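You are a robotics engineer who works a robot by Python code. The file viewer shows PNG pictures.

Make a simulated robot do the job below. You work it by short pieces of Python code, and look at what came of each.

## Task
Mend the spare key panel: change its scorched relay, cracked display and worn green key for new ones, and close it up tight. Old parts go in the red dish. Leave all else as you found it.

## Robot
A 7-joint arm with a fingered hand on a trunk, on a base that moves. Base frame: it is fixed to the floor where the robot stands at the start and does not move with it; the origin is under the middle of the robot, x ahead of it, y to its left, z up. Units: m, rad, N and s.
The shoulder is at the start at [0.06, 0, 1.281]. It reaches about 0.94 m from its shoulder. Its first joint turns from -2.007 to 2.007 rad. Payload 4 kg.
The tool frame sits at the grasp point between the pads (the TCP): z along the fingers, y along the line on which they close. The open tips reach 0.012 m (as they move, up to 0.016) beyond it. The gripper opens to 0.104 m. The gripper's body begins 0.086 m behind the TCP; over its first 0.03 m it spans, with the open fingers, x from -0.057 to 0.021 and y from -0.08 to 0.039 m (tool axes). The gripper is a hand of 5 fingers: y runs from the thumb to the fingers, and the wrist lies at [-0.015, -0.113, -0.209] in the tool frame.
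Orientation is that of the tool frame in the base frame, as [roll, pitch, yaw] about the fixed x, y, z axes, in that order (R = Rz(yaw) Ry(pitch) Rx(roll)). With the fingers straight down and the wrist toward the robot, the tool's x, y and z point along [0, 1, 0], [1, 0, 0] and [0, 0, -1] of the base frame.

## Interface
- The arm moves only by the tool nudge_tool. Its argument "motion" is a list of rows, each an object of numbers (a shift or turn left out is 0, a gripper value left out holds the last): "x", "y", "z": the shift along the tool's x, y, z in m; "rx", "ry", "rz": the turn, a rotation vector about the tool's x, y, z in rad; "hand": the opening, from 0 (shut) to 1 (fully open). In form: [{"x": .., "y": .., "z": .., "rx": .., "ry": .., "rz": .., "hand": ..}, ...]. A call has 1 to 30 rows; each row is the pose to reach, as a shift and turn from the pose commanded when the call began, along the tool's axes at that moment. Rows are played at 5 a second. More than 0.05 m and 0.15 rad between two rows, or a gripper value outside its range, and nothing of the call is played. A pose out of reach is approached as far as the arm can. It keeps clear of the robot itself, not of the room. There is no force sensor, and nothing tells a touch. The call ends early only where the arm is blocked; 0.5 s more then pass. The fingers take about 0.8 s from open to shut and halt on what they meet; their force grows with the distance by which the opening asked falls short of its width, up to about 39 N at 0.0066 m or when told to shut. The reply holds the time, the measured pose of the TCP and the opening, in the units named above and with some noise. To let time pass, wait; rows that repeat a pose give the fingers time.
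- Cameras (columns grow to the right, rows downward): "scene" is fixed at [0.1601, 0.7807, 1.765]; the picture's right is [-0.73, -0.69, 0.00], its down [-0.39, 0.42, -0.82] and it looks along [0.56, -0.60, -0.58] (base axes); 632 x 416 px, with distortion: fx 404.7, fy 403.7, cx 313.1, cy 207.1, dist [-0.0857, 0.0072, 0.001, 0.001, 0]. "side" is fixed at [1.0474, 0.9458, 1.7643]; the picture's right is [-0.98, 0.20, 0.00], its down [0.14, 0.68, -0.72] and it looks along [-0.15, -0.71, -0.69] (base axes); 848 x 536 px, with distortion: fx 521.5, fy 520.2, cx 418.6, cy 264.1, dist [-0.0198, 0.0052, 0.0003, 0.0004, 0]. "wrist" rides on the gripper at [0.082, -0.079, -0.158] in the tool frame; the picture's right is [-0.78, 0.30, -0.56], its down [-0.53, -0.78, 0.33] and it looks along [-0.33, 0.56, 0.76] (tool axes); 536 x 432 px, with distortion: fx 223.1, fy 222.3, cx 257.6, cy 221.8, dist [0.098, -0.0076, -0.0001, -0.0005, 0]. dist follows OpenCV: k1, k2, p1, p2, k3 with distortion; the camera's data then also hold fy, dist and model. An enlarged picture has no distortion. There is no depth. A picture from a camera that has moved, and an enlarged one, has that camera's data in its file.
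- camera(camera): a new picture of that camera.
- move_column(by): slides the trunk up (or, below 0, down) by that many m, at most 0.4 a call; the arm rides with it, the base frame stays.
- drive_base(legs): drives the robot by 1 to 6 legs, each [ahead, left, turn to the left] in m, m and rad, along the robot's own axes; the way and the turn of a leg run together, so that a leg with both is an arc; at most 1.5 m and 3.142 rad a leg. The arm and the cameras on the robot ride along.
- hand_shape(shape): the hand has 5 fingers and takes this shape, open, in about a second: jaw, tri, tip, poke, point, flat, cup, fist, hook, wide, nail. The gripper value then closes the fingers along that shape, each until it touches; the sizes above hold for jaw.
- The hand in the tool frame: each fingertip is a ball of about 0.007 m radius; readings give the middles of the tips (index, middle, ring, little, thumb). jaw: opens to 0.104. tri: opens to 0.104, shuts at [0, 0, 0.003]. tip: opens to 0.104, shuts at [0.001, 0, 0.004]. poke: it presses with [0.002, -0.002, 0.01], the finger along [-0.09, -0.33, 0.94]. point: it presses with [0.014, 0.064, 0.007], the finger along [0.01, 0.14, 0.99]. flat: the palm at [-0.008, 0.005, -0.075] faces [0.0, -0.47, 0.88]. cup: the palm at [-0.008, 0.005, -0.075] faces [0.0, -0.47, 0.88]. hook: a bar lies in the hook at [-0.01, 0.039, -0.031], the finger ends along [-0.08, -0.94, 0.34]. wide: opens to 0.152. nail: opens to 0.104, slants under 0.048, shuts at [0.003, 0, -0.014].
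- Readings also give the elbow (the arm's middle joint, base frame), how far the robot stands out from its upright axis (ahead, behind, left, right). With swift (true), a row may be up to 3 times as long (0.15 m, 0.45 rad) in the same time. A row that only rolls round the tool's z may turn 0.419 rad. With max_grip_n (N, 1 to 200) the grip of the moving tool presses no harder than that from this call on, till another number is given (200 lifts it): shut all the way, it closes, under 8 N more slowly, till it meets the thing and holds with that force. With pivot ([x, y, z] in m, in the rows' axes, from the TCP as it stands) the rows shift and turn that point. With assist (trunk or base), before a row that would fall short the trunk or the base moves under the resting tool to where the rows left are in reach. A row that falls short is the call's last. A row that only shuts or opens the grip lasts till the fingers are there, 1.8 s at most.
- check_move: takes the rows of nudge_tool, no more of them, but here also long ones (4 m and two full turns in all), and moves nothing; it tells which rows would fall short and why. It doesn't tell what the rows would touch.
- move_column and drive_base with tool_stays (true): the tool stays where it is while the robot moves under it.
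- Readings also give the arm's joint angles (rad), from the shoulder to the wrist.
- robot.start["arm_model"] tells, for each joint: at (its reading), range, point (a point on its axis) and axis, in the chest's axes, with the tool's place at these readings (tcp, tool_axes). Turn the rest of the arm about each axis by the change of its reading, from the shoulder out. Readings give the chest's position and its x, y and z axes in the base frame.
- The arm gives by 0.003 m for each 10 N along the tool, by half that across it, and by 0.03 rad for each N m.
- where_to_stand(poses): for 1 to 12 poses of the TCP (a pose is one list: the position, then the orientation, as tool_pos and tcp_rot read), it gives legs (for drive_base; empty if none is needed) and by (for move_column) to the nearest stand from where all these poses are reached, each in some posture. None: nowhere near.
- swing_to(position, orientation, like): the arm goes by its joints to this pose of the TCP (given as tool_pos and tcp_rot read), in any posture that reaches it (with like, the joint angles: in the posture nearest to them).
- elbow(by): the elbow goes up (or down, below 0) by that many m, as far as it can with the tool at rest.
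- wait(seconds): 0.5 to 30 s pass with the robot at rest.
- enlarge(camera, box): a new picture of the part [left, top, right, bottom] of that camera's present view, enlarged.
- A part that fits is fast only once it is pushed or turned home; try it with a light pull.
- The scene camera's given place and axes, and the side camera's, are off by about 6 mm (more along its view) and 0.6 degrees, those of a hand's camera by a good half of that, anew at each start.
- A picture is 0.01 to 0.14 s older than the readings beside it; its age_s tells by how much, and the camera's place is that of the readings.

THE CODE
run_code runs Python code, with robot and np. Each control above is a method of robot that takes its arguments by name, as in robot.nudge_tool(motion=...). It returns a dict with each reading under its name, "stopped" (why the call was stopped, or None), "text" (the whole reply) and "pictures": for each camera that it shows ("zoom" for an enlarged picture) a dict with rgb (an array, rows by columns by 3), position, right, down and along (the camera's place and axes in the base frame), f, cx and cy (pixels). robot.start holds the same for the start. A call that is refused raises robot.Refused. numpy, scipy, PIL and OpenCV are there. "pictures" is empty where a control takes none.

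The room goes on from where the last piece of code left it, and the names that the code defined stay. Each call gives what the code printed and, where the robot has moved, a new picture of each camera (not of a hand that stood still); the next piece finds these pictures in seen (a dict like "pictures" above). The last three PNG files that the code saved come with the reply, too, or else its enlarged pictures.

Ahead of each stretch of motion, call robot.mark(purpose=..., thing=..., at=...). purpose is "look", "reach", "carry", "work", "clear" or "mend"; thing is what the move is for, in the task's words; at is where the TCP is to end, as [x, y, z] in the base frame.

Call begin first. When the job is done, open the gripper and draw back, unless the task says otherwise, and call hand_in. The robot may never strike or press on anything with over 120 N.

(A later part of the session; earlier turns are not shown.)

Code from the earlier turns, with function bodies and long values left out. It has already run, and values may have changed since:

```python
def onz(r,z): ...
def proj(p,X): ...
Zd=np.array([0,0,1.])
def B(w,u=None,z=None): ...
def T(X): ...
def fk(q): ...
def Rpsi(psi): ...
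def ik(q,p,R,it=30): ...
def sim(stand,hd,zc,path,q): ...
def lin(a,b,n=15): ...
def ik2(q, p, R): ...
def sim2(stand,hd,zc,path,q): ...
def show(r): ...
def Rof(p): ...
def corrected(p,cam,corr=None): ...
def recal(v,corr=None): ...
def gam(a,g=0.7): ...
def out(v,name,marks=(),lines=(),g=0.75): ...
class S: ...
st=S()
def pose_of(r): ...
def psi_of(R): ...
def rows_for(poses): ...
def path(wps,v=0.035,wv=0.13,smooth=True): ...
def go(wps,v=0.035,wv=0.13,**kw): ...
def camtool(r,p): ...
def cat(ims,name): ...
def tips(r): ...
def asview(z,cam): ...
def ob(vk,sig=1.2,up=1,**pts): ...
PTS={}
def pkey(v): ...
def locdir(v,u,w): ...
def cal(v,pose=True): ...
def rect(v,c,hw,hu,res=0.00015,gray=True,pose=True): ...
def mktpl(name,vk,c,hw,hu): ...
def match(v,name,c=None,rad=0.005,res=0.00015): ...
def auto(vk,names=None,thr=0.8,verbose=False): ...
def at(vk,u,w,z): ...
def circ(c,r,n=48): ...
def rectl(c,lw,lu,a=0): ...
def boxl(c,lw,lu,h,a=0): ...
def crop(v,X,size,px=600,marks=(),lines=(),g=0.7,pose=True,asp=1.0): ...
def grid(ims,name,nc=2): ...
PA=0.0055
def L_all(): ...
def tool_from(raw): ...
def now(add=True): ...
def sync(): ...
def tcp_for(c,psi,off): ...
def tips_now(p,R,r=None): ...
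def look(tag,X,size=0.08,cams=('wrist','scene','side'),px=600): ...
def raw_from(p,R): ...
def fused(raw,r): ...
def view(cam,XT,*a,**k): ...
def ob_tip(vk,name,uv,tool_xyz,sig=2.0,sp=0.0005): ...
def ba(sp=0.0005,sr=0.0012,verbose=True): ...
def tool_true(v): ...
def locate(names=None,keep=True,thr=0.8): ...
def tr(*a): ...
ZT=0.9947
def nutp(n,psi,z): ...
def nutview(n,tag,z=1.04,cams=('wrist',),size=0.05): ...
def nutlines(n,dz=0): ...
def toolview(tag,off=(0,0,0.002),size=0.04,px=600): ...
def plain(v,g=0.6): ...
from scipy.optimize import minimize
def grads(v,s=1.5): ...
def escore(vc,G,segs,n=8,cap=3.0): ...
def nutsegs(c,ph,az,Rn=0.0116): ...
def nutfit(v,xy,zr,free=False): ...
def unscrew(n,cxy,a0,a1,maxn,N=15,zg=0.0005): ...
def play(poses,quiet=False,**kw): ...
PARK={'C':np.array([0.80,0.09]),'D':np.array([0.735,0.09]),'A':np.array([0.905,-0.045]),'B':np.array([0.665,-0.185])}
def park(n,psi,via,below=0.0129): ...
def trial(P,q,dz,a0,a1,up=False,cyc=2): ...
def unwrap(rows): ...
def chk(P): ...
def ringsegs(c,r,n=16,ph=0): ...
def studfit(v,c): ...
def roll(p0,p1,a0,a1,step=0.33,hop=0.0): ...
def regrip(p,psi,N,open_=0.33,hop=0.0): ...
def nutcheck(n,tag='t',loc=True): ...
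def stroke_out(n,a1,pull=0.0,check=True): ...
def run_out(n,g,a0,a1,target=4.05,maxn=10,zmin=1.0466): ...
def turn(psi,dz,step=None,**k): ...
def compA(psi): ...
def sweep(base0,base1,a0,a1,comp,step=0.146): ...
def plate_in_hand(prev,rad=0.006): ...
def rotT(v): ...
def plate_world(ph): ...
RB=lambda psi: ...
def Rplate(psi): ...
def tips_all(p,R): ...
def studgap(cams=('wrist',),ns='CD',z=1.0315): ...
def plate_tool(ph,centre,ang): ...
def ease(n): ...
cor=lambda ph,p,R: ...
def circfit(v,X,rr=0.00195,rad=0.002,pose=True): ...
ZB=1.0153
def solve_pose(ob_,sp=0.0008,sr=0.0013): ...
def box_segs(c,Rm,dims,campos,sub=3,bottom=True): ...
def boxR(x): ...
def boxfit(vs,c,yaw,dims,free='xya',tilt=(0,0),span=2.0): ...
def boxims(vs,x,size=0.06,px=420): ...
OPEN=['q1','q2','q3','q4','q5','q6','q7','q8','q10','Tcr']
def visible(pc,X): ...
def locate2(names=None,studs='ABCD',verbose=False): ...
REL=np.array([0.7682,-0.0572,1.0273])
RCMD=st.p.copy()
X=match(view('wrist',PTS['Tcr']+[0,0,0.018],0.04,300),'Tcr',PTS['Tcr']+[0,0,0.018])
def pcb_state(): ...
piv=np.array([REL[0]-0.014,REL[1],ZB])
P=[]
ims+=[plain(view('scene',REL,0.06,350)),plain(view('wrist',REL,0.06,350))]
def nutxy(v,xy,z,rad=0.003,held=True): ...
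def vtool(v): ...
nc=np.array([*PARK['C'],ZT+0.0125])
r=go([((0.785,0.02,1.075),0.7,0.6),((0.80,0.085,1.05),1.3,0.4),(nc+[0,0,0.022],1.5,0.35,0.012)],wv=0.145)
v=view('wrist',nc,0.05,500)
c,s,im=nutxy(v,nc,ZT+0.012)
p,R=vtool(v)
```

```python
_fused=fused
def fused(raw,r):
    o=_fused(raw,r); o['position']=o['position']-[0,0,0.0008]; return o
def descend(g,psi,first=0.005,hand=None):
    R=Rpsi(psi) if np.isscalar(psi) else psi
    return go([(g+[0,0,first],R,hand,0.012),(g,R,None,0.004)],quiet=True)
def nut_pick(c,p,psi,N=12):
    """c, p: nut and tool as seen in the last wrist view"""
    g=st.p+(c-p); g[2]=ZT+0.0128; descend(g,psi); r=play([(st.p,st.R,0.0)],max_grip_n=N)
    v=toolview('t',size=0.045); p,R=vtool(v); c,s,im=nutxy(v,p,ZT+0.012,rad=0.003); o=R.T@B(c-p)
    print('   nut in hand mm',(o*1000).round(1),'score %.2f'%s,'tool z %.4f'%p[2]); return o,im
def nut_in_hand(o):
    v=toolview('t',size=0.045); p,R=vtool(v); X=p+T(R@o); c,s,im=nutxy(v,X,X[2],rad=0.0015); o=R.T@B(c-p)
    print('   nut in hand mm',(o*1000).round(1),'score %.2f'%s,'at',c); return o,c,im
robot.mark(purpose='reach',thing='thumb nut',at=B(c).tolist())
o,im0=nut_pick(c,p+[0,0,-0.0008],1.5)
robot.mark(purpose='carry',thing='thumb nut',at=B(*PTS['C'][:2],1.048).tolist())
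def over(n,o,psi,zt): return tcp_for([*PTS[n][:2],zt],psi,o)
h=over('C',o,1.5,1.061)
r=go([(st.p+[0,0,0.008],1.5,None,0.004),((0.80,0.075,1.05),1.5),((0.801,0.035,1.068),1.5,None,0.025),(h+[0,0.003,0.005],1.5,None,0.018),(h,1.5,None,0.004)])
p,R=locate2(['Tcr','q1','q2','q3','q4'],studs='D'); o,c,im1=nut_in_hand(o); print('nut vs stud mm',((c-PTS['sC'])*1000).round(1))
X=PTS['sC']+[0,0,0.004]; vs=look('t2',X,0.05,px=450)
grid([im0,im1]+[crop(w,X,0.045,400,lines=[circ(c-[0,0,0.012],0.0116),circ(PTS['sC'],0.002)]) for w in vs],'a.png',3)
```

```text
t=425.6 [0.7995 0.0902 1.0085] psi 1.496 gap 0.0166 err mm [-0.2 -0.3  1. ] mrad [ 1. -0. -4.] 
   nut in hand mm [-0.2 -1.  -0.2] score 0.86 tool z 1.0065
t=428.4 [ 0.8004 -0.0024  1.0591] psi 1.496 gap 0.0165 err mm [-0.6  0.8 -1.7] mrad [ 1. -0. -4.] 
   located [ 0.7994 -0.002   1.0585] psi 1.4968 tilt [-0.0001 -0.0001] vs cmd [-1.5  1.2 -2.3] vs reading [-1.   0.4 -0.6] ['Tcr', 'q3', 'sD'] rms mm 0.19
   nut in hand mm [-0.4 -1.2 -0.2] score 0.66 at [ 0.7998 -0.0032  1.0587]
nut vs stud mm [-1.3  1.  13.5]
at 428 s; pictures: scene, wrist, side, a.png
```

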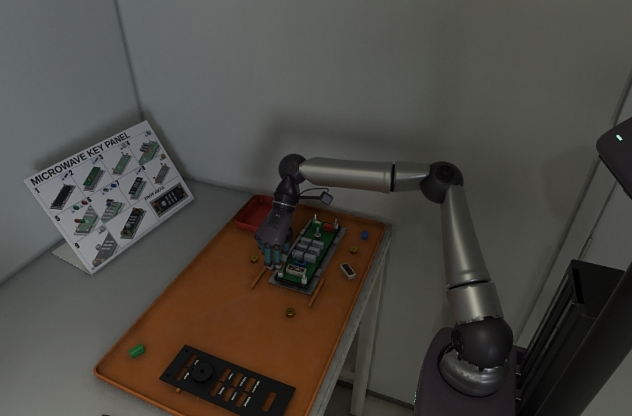

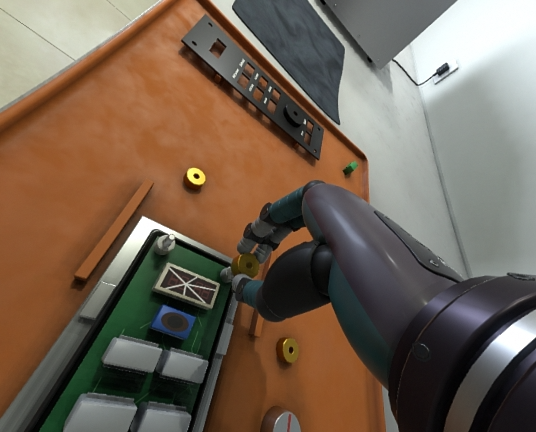

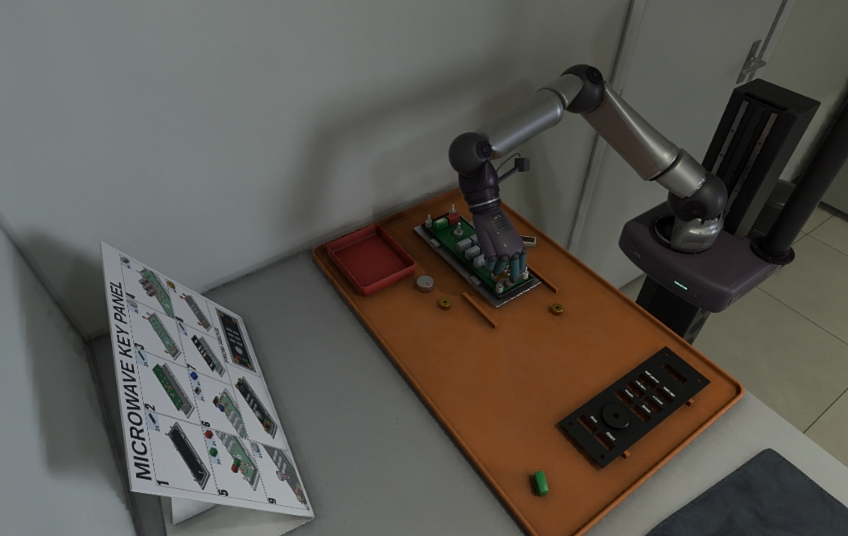

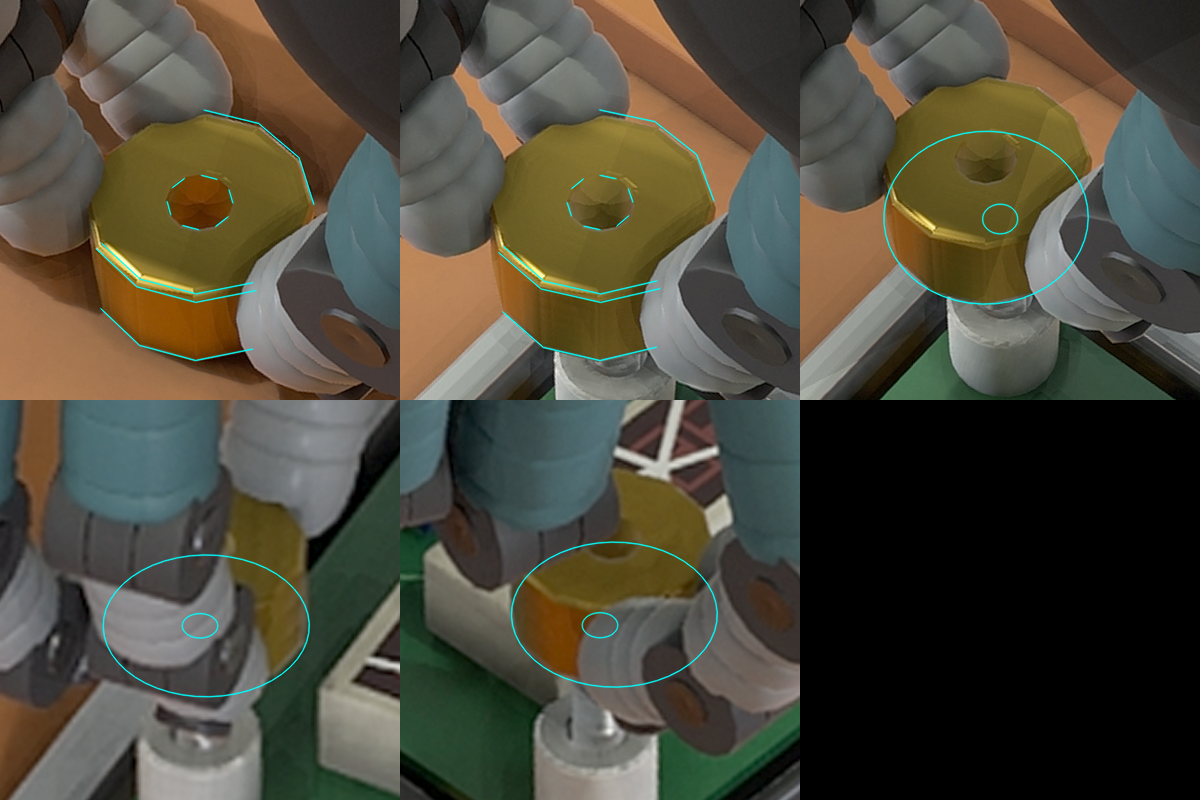

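```python
def nut_err(n,o,names,studs):
    p,R=locate2(names,studs=studs); o,c,im=nut_in_hand(o); e=c-PTS['s'+n]; print('   nut vs stud mm',(e*1000).round(1)); return o,e,im
h=st.p+[0.0015,-0.0012,0]
r=go([(h,1.5),(h+[0,0,-0.0008],1.5)],quiet=True)
o,e,im0=nut_err('C',o,['Tcr','q3'],'D'); ims=[im0]
if np.linalg.norm(e[:2])<0.0009:
    h=st.p-np.r_[e[:2]*0.7,0]
    r=go([(h+[0,0,-0.004],1.5,None,0.0015),(h+[0,0,-(e[2]-0.0019)-0.0005],1.5,None,0.0025)])
    o,e,im1=nut_err('C',o,['Tcr','q3'],'D'); ims.append(im1)
grid(ims,'a.png',2)
```

```text
located [ 0.8006 -0.0037  1.0595] psi 1.4960 tilt [-0.0005  0.001 ] vs cmd [-1.8  0.8 -0.5] vs reading [-1.3  1.3 -0.7] ['Tcr', 'q3', 'sD'] rms mm 0.17
   nut in hand mm [-0.4 -1.2 -0.2] score 0.68 at [ 0.801  -0.0049  1.0597]
   nut vs stud mm [-0.1 -0.7 14.5]
t=430.7 [ 0.8027 -0.0048  1.0498] psi 1.498 gap 0.0161 err mm [ 0.1 -0.9  2.9] mrad [ 1. -0. -2.] 
   located [ 0.801  -0.0035  1.0471] psi 1.4967 tilt [-0.001   0.0002] vs cmd [-1.6  0.4  0.3] vs reading [-1.7  1.3 -2.7] ['Tcr', 'q3', 'sD'] rms mm 0.21
   nut in hand mm [ 0.4 -1.1 -0.2] score 0.74 at [ 0.8005 -0.0046  1.0473]
   nut vs stud mm [-0.6 -0.4  2.1]
at 431 s; pictures: scene, wrist, side, a.png
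```

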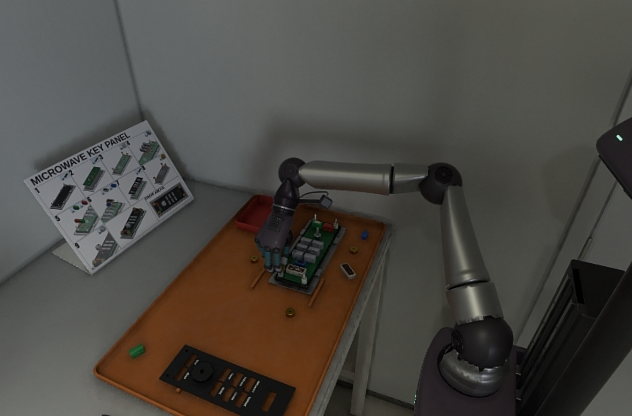

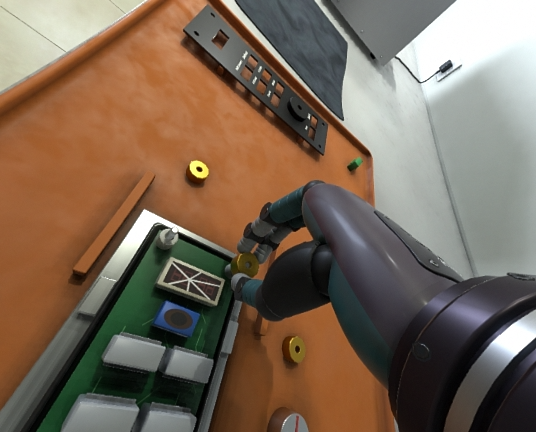

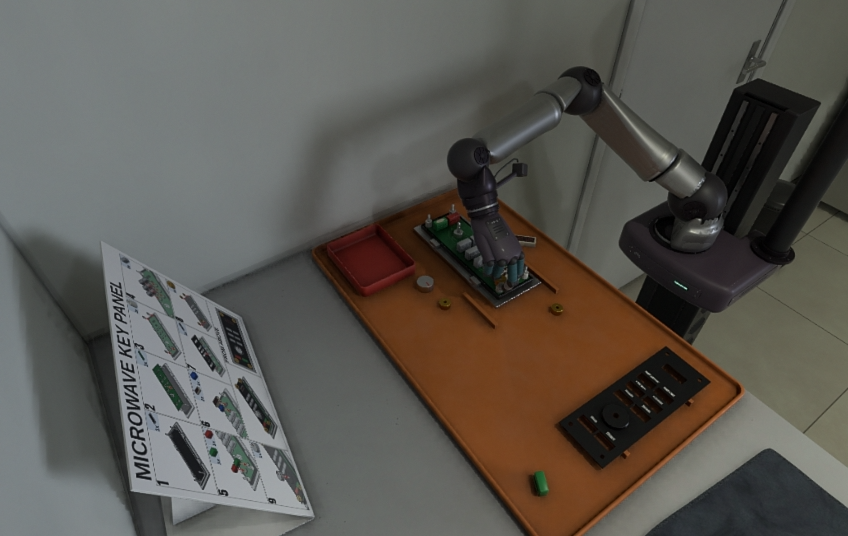

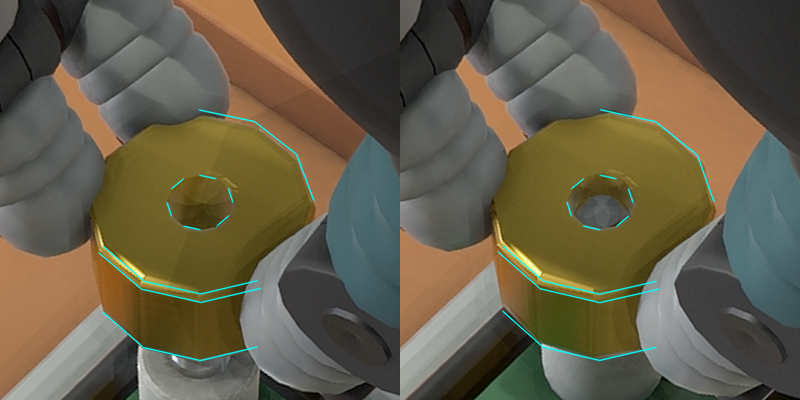

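```python
def nutcheck2(n,tag='t'):
    v=toolview(tag); p,R=vtool(v); cp=T(cal(v)['position'])
    c,ph,s,sg=nutfit(v,PTS[n][:2],(1.040,1.052))
    vc=cal(v); G=grads(v,1.5); az=np.arctan2(cp[1]-c[1],cp[0]-c[0]); t=np.array([-np.sin(az),np.cos(az),0])
    X=lambda x:c+t*x[1]*1e-3+Zd*x[0]*1e-3
    f=lambda x:-escore(vc,G,ringsegs(X(x),0.00195),n=3,cap=6)
    b=min((f((a,b_)),a,b_) for a in np.arange(-2.6,2.8,0.2) for b_ in (-0.3,0,0.3))
    o=minimize(f,b[1:],method='Nelder-Mead',options=dict(initial_simplex=np.array(b[1:])+np.r_[np.zeros((1,2)),np.eye(2)*0.15],xatol=0.01))
    rel=2.07-o.x[0]; d=R.T@B(c-p)
    st.nut=dict(c=c,ph=ph,rel=rel,s2=-o.fun,s=s)
    print('   nut: %.2f turns from tight (%.2f), phase %.1f (%.2f), top z %.4f, in hand mm'%(rel,-o.fun,np.degrees(ph),s,c[2]),(d*1000).round(1))
    return crop(v,c,0.035,350,lines=list(sg)+list(ringsegs(X(o.x),0.00195)))
def sweep2(n,a0,a1,z1,o,e1=(0,0),step=0.146):
    """turn about stud n from the present commanded place; o: nut in hand; e1: expected error at the end"""
    N=int(np.ceil(abs(a1-a0)/step)); ideal=lambda a:tcp_for([*PTS[n][:2],0],a,[o[0],o[1],0]); d0=st.p-ideal(a0); d1=np.array([-e1[0],-e1[1],z1])
    return [(ideal(a0+(a1-a0)*s)+d0+(d1-d0)*s,Rpsi(a0+(a1-a0)*s),None) for s in np.arange(1,N+1)/N]
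robot.mark(purpose='work',thing='thumb nut',at=B(st.p).tolist())
im0=nutcheck2('C')
r=play(sweep2('C',1.5,-2.2,st.p[2]-0.0012,o*0.7,(0.0005,0.0003))); st.psi=-2.2; im1=nutcheck2('C')
r=go([(st.p+[0,0,0.0035],st.R,None,0.0018)]); im2=nutcheck2('C')
grid([im0,im1,im2],'a.png',3)
```

```text
nut: 4.15 turns from tight (0.43), phase 0.6 (0.74), top z 1.0464, in hand mm [-0.1 -0.6  0.7]
t=436.5 [ 0.8015 -0.0031  1.0476] psi -2.194 gap 0.0158 err mm [1.6 1.9 1.9] mrad [-4. -3.  6.] 
   nut: 3.33 turns from tight (0.61), phase 8.3 (0.85), top z 1.0451, in hand mm [ 0.9 -1.3 -0. ]
t=437.2 [ 0.8018 -0.0027  1.0478] psi -2.194 gap 0.0156 err mm [ 1.9  2.3 -1.4] mrad [-3. -1.  6.] 
   nut: 3.28 turns from tight (0.62), phase 6.6 (0.89), top z 1.0458, in hand mm [ 0.7 -1.2  1. ]
at 437 s; pictures: scene, wrist, side, a.png
```

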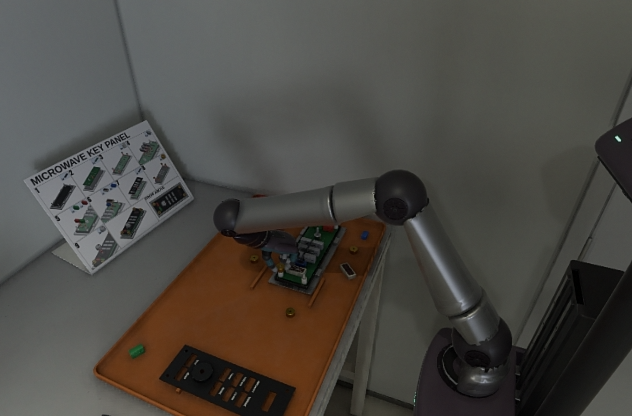

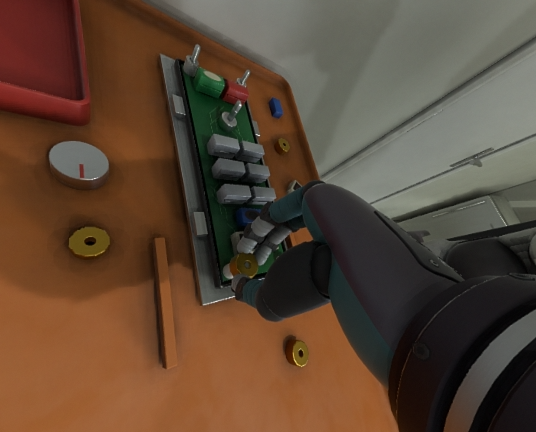

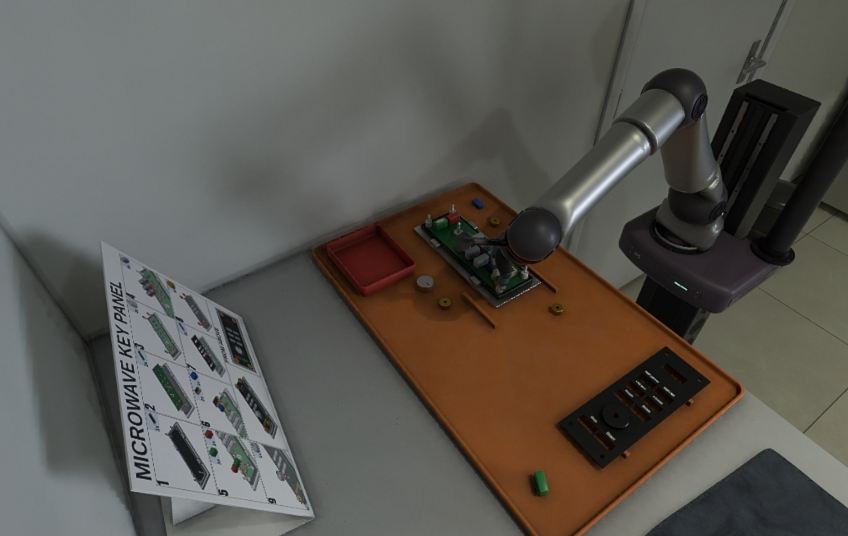

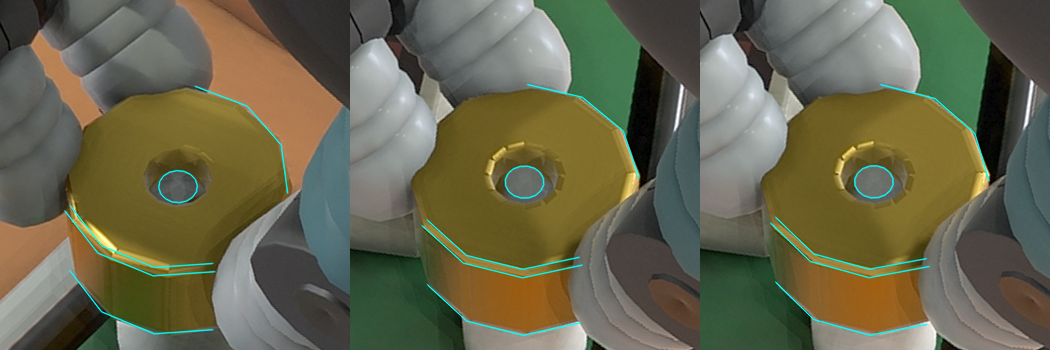

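```python
import time
from PIL import Image
Image.fromarray(robot.camera(camera='scene')['pictures']['scene']['rgb']).save('o1.png')
Image.fromarray(robot.camera(camera='side')['pictures']['side']['rgb']).save('o2.png')
Image.fromarray(robot.camera(camera='wrist')['pictures']['wrist']['rgb']).save('o3.png')
```

```text
at 437 s; pictures: o1.png, o2.png, o3.png
```

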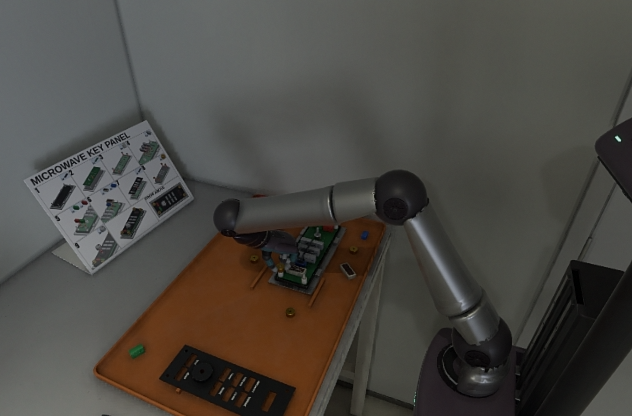

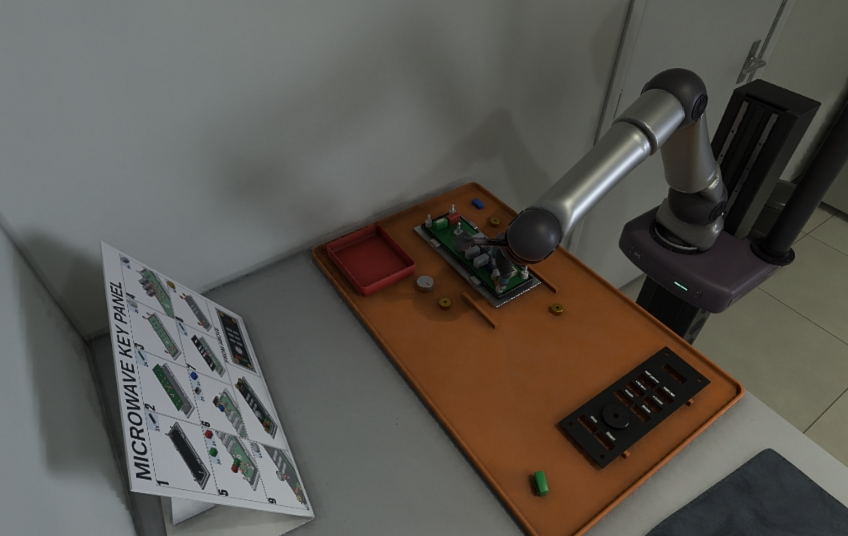

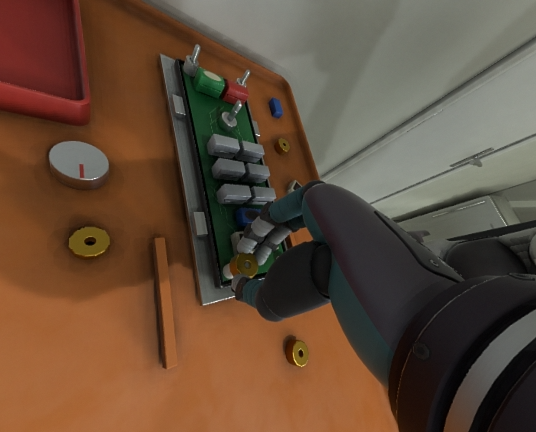

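```python
z=robot.enlarge(camera='scene',box=[15,110,205,285])['pictures']['zoom']; Image.fromarray(gam(z['rgb'],0.8)).save('o1.png')
v=view('side',[0.77,-0.125,1.02],0.34,900); plain(v).save('o2.png')
v=view('wrist',[0.77,-0.125,1.02],0.28,900); plain(v).save('o3.png')
print(z['rgb'].shape, st.last['fingertips'], st.last['finger_gap'])
print(PARK, {k:PTS[k] for k in PTS if k[0]=='s'}, OPEN)
```

```text
(415, 632, 3) [[0.0088, 0.0147, 0.0031], [-0.0083, 0.0117, 0.0035], [-0.0243, -0.0037, -0.0659], [-0.0367, -0.0039, -0.0707], [0.0007, -0.0176, 0.0033]] 0.0156
{'C': array([0.8 , 0.09]), 'D': array([0.735, 0.09 ]), 'A': array([ 0.905, -0.045]), 'B': array([ 0.662, -0.185])} {'sA': array([ 0.8021, -0.2463,  1.0452]), 'sB': array([ 0.7362, -0.2467,  1.0452]), 'sC': array([ 0.8011, -0.0042,  1.0452]), 'sD': array([ 0.735 , -0.0044,  1.0452])} ['q1', 'q2', 'q3', 'q4', 'q5', 'q6', 'q7', 'q8', 'q10', 'Tcr']
at 437 s; pictures: o1.png, o2.png, o3.png
```

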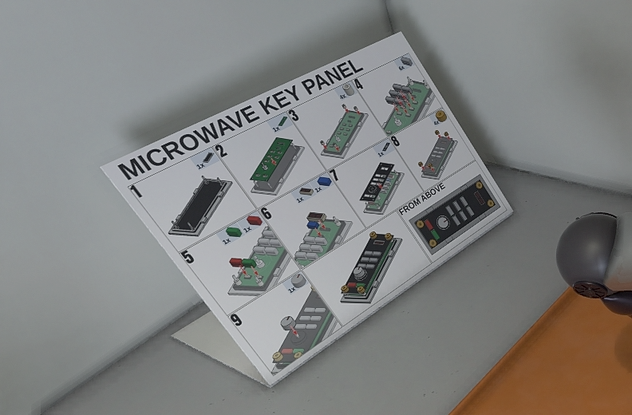

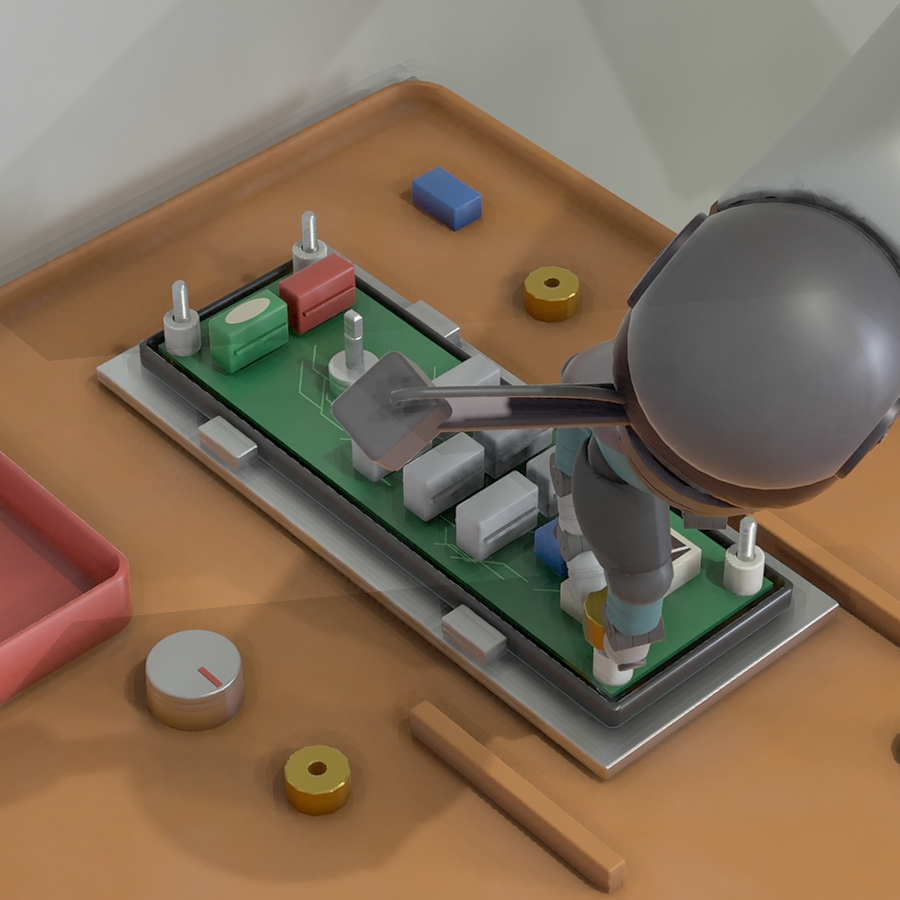

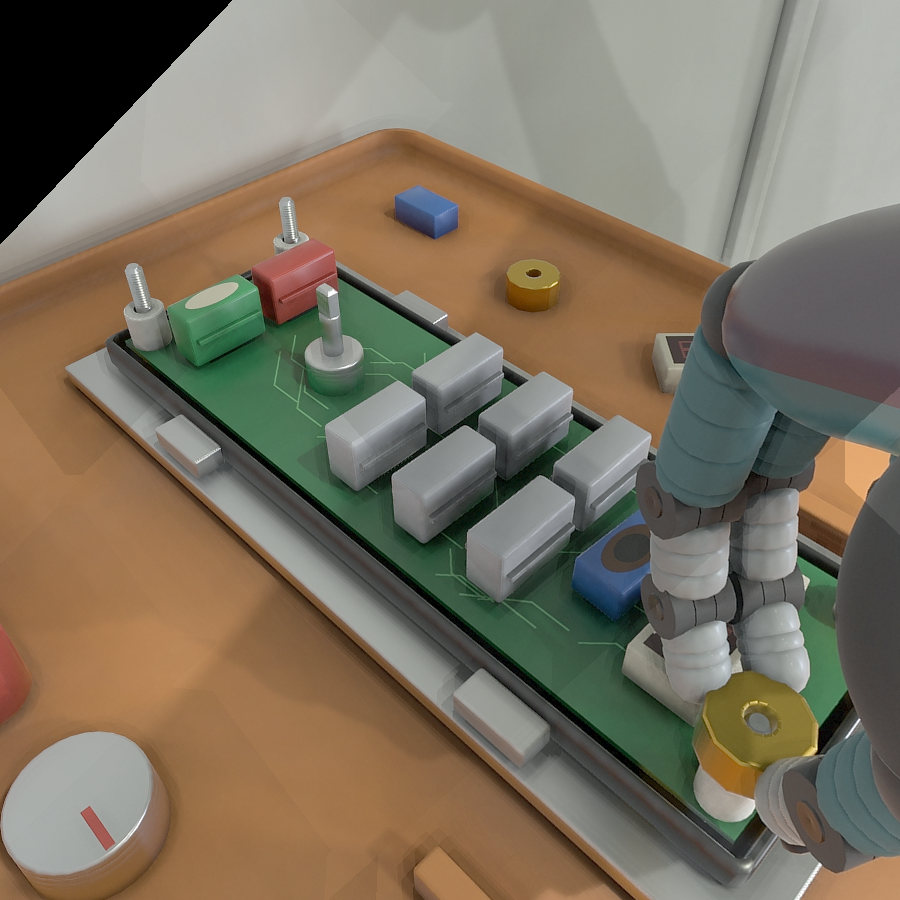

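```python
robot.mark(purpose='clear',thing='thumb nut',at=B([0.80,-0.005,1.07]).tolist())
p0=st.p.copy()
play([(p0-[0,0,0.002],st.R,0.34)],quiet=True)
P=np.array([*PARK['B'],ZT+0.0128])
robot.mark(purpose='reach',thing='thumb nut',at=B(P).tolist())
wps=[(p0+[0,0,0.018],-2.2,None,0.012),([0.78,-0.04,1.085],-1.8),([0.68,-0.165,1.07],-0.3),(P+[0,0,0.018],0.0,0.36,0.02)]
print(chk(path(wps,wv=0.145)))
r=go(wps,wv=0.145); st.psi=0.0
v=view('wrist',[*PARK['B'],ZT+0.012],0.05,600); p,R=vtool(v); c,s,im=nutxy(v,PARK['B'],ZT+0.012,rad=0.004)
print(c,s,p); cat([im,plain(view('side',P,0.12,400))],'o1.png')
```

```text
every row is in reach
t=442.6 [ 0.662  -0.1849  1.0256] psi -0.001 gap 0.0363 err mm [0.  0.1 0.1] mrad [-2.  1. -1.] 
[ 0.6602 -0.1835  1.0067] 0.8881262748941905 [ 0.6621 -0.1848  1.0247]
at 443 s; pictures: scene, wrist, side, o1.png
```

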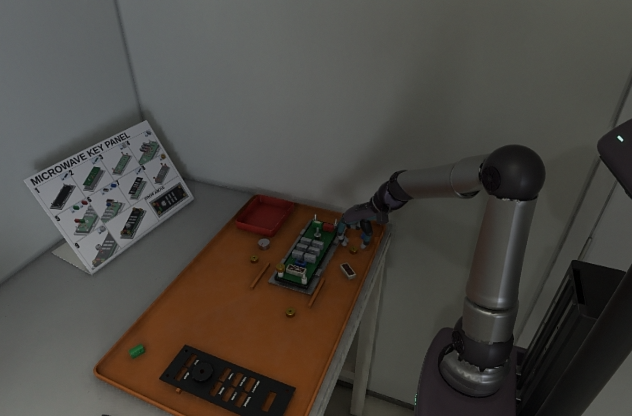

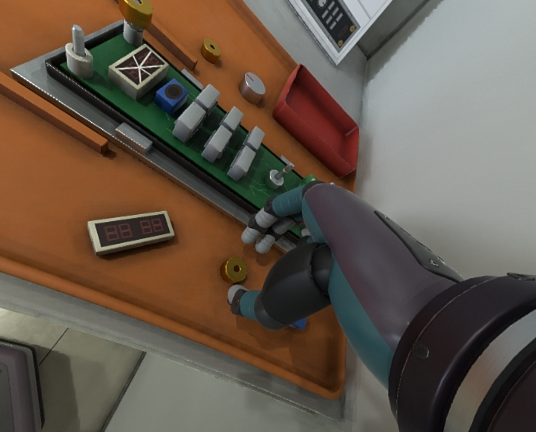

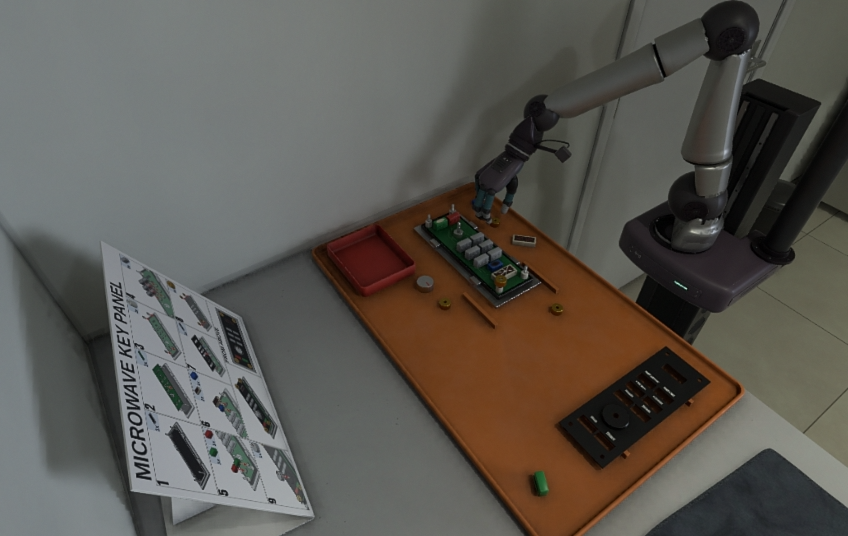

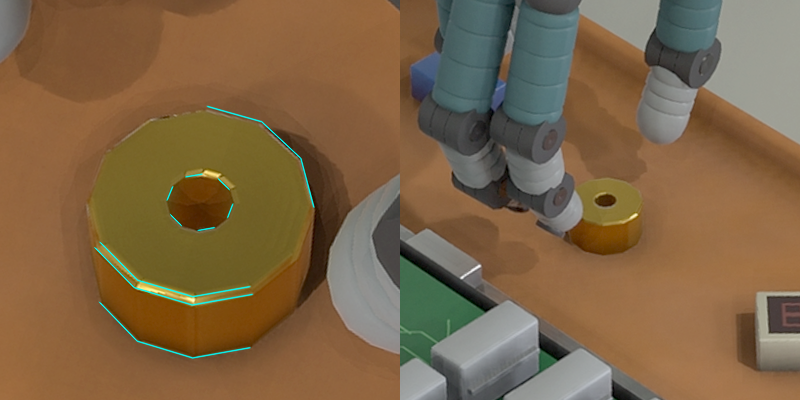

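```python
vsD=look('nd',[0.649,-0.097,ZT+0.008],0.08)
o,im=nut_pick(c,p,0.0,12)
robot.mark(purpose='carry',thing='thumb nut',at=B(over('B',o,0.15,1.0473)).tolist())
g=over('B',o,0.15,1.061)
p0=st.p.copy()
r=go([(p0+[0,0,0.008],0.0,None,0.008),(p0+[0.01,-0.008,0.05],0.03,None,0.025),(g+[-0.012,0.01,0.006],0.13,None,0.03),(g,0.15,None,0.015)]); st.psi=0.15
o,e,im2=nut_err('B',o,None,'AD')
cat([im,im2,plain(view('side',PTS['sB'],0.06,400))],'o1.png')
```

```text
t=445.3 [ 0.6591 -0.1858  1.007 ] psi -0.001 gap 0.0173 err mm [-1.  -2.1 -0.5] mrad [-2.  3. -1.] 
   nut in hand mm [ 1.3 -0.8 -0.7] score 0.85 tool z 1.0060
t=447.6 [ 0.7376 -0.2486  1.0588] psi 0.149 gap 0.0157 err mm [ 0.4 -0.7 -1.5] mrad [ 2. -4. -1.] 
   located [ 0.7383 -0.2478  1.0589] psi 0.1496 tilt [0.0038 0.0011] vs cmd [ 1.2  0.1 -1.4] vs reading [0.7 0.8 0.1] ['q5', 'q7', 'Tcr'] rms mm 0.10
   nut in hand mm [ 1.4 -1.2 -0.7] score 0.90 at [ 0.7369 -0.2466  1.0596]
   nut vs stud mm [ 0.7  0.2 14.4]
at 448 s; pictures: scene, wrist, side, o1.png
```

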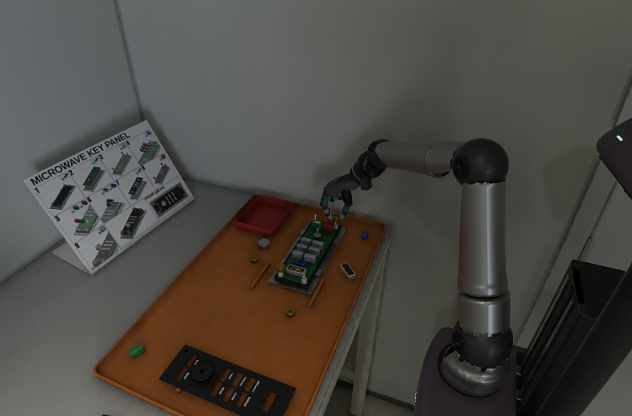

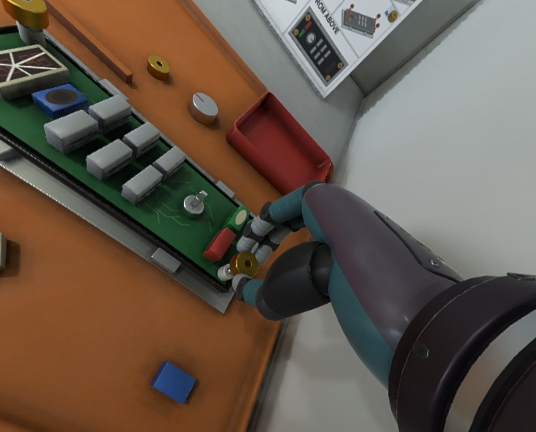

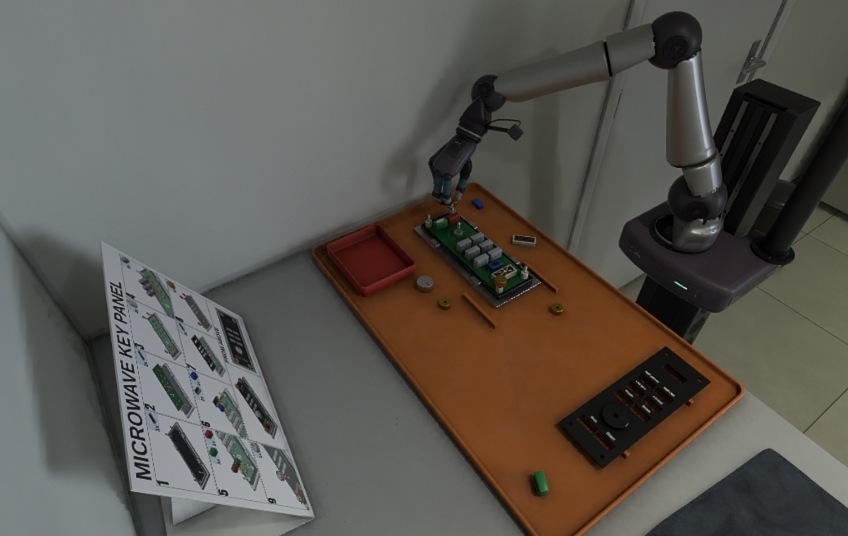

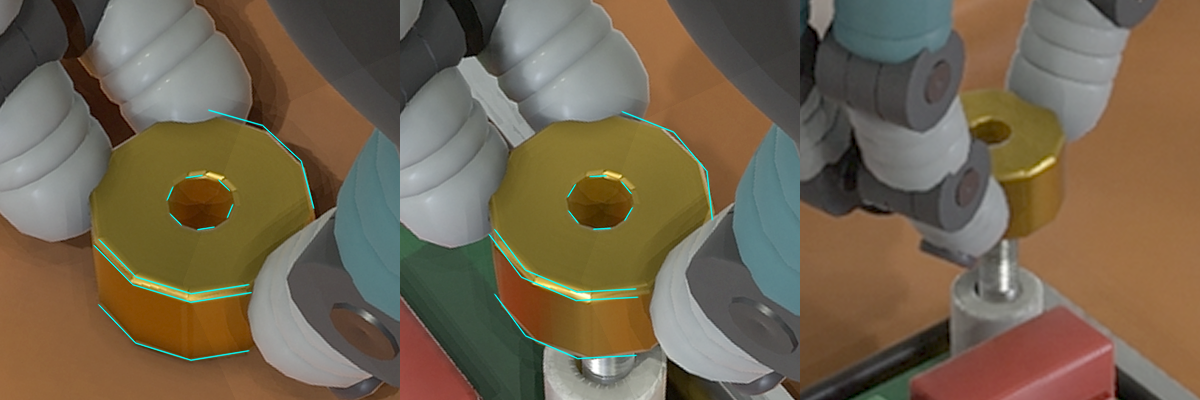

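```python
g=st.p-[e[0],e[1],0]
r=go([(g-[0,0,0.002],0.15,None,0.002),(g-[0,0,0.0120],0.15,None,0.0035)])
o,e,im2=nut_err('B',o,None,'AD')
cat([im2,plain(view('side',PTS['sB'],0.06,400))],'o1.png')
```

```text
t=448.9 [ 0.7372 -0.2476  1.0498] psi 0.151 gap 0.0157 err mm [0.8 0.5 1.5] mrad [-1. -4.  1.] 
   located [ 0.7368 -0.2473  1.0486] psi 0.1510 tilt [ 0.0041 -0.0018] vs cmd [0.4 0.7 0.3] vs reading [-0.4  0.3 -1.2] ['q5', 'q7', 'Tcr'] rms mm 0.08
   nut in hand mm [ 1.4 -1.1 -0.7] score 0.94 at [ 0.7354 -0.2461  1.0493]
   nut vs stud mm [-0.8  0.6  4.1]
at 449 s; pictures: scene, wrist, side, o1.png
```

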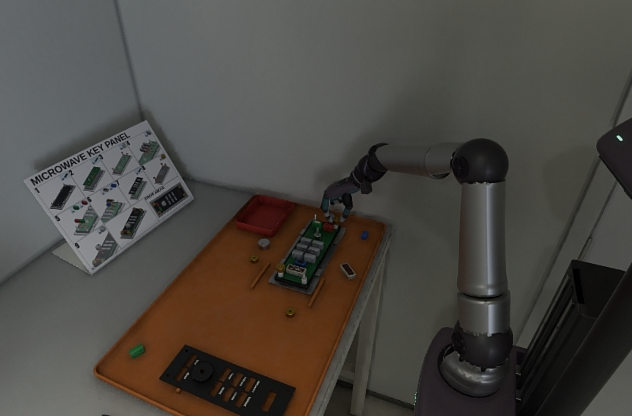

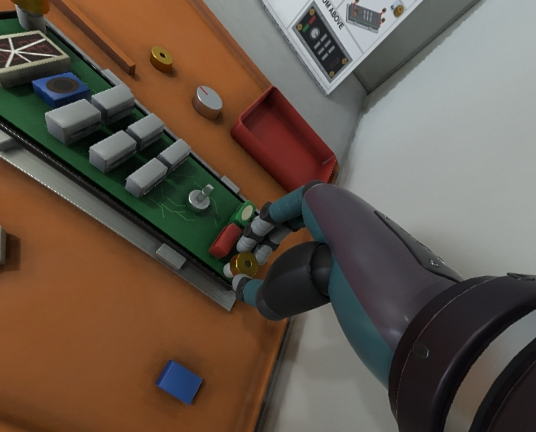

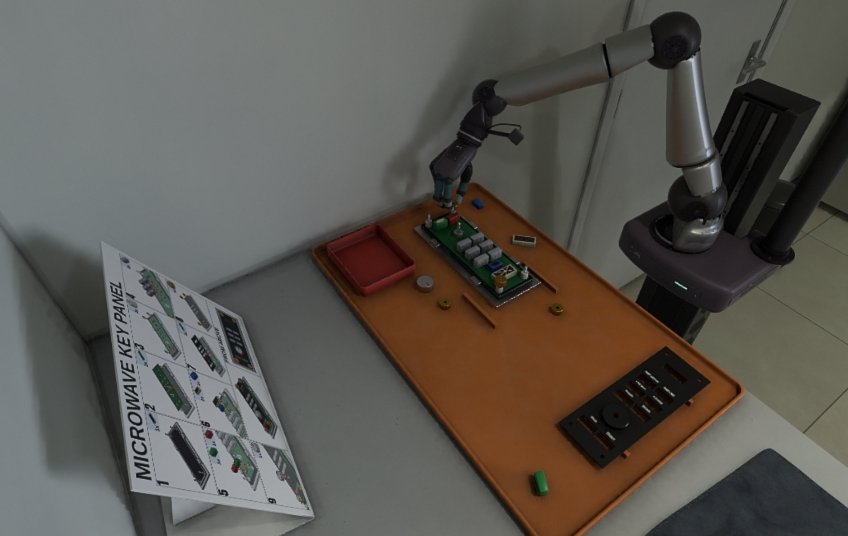

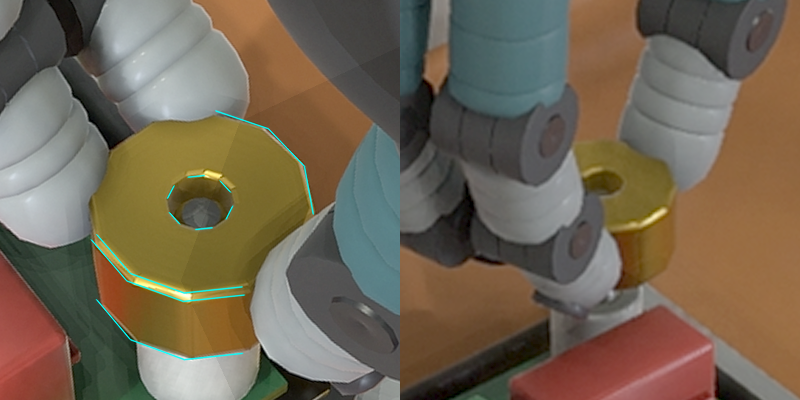

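```python
robot.mark(purpose='work',thing='thumb nut',at=B(over('B',o,-2.7,1.0467)).tolist())
r=go([(st.p+[0.0004,-0.0004,-0.0023],0.15,None,0.0015)],quiet=True)
o,e,im2=nut_err('B',o,None,'AD')
P=sweep2('B',0.15,-2.7,1.0462,o,e1=(0.0008,-0.0004)); r=play(P); st.psi=-2.7
locate2(None,'AD')
im=nutcheck2('B'); cat([im2,im,plain(view('side',PTS['sB'],0.06,400))],'o1.png')
```

```text
located [ 0.7371 -0.2476  1.0474] psi 0.1508 tilt [ 0.0038 -0.0023] vs cmd [0.3 0.8 1.5] vs reading [ 0.5  1.  -0.8] ['q5', 'q7', 'Tcr'] rms mm 0.10
   nut in hand mm [ 1.4 -1.2 -0.7] score 0.95 at [ 0.7357 -0.2465  1.0482]
   nut vs stud mm [-0.5  0.3  3. ]
t=454.1 [ 0.7342 -0.2413  1.0481] psi -2.694 gap 0.0153 err mm [0.5 4.3 1.9] mrad [-6.  6.  6.] 
   located [ 0.7325 -0.2429  1.0466] psi -2.6958 tilt [-0.0061 -0.0053] vs cmd [-1.2  2.7  0.4] vs reading [-1.8 -1.6 -1.5] ['sA'] rms mm 0.01
   nut: 3.59 turns from tight (0.86), phase 19.8 (0.96), top z 1.0468, in hand mm [ 5.1 -1.7 -0.2]
at 454 s; pictures: scene, wrist, side, o1.png
```

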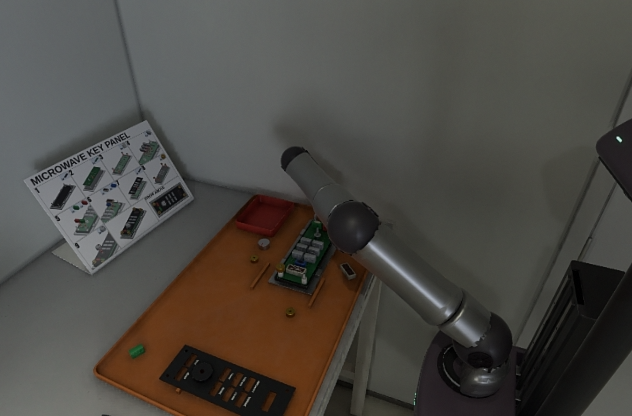

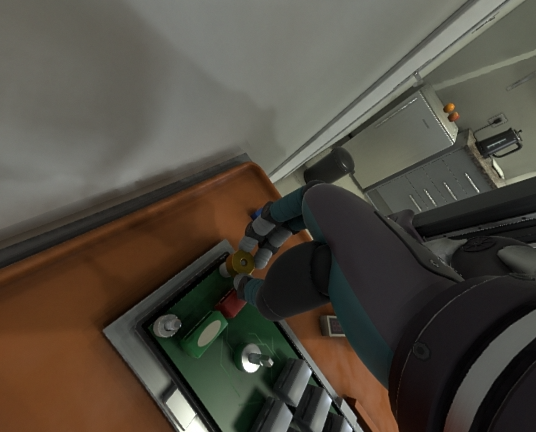

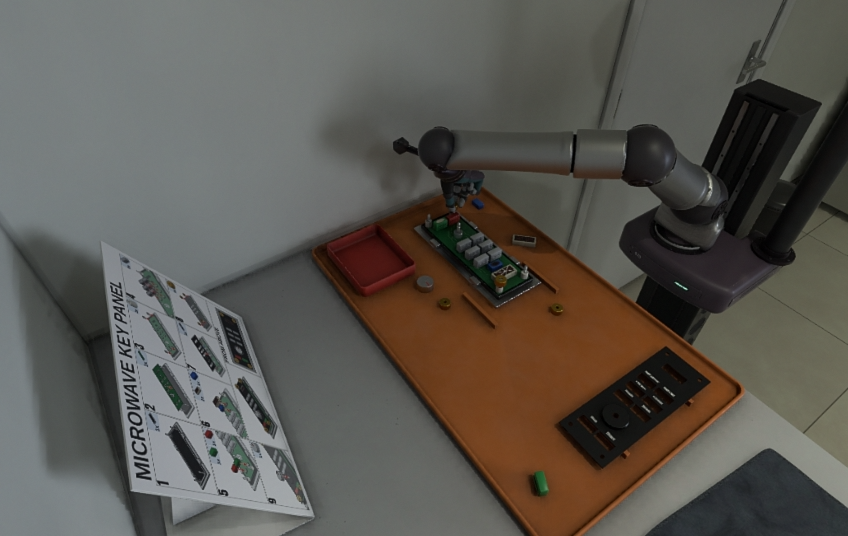

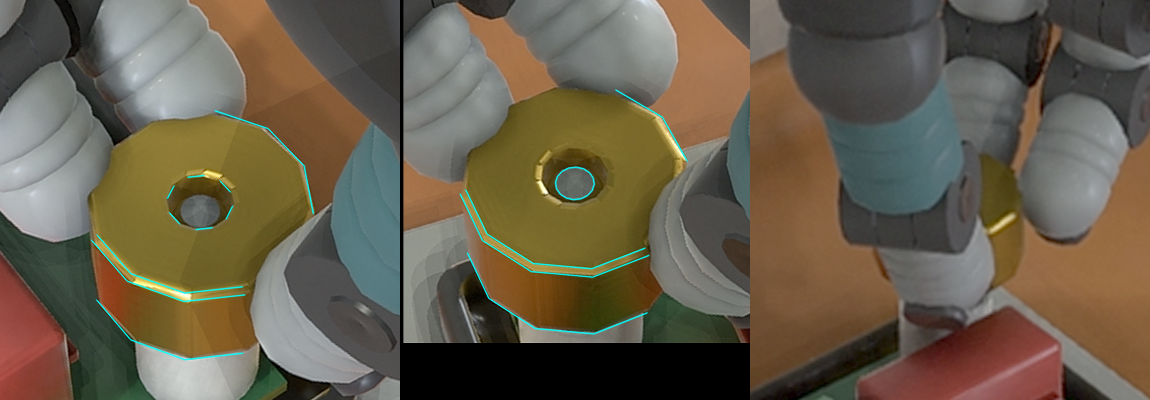

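```python
r=go([(st.p+[0.0005,-0.0025,0.003],-2.7,None,0.002)])
locate2(None,'AD')
im=nutcheck2('B'); cat([im,plain(view('side',PTS['sB'],0.06,400))],'o1.png')
```

```text
t=454.7 [ 0.7344 -0.2419  1.0497] psi -2.697 gap 0.0152 err mm [0.2 6.2 0.5] mrad [-2.  2.  3.] 
   located [ 0.7329 -0.2432  1.047 ] psi -2.6977 tilt [-0.0028 -0.0022] vs cmd [-1.3  4.9 -2.2] vs reading [-1.5 -1.3 -2.7] ['sA'] rms mm 0.01
   nut: 3.59 turns from tight (0.86), phase 15.6 (0.93), top z 1.0466, in hand mm [ 4.4 -1.6  0.4]
at 455 s; pictures: scene, wrist, side, o1.png
```

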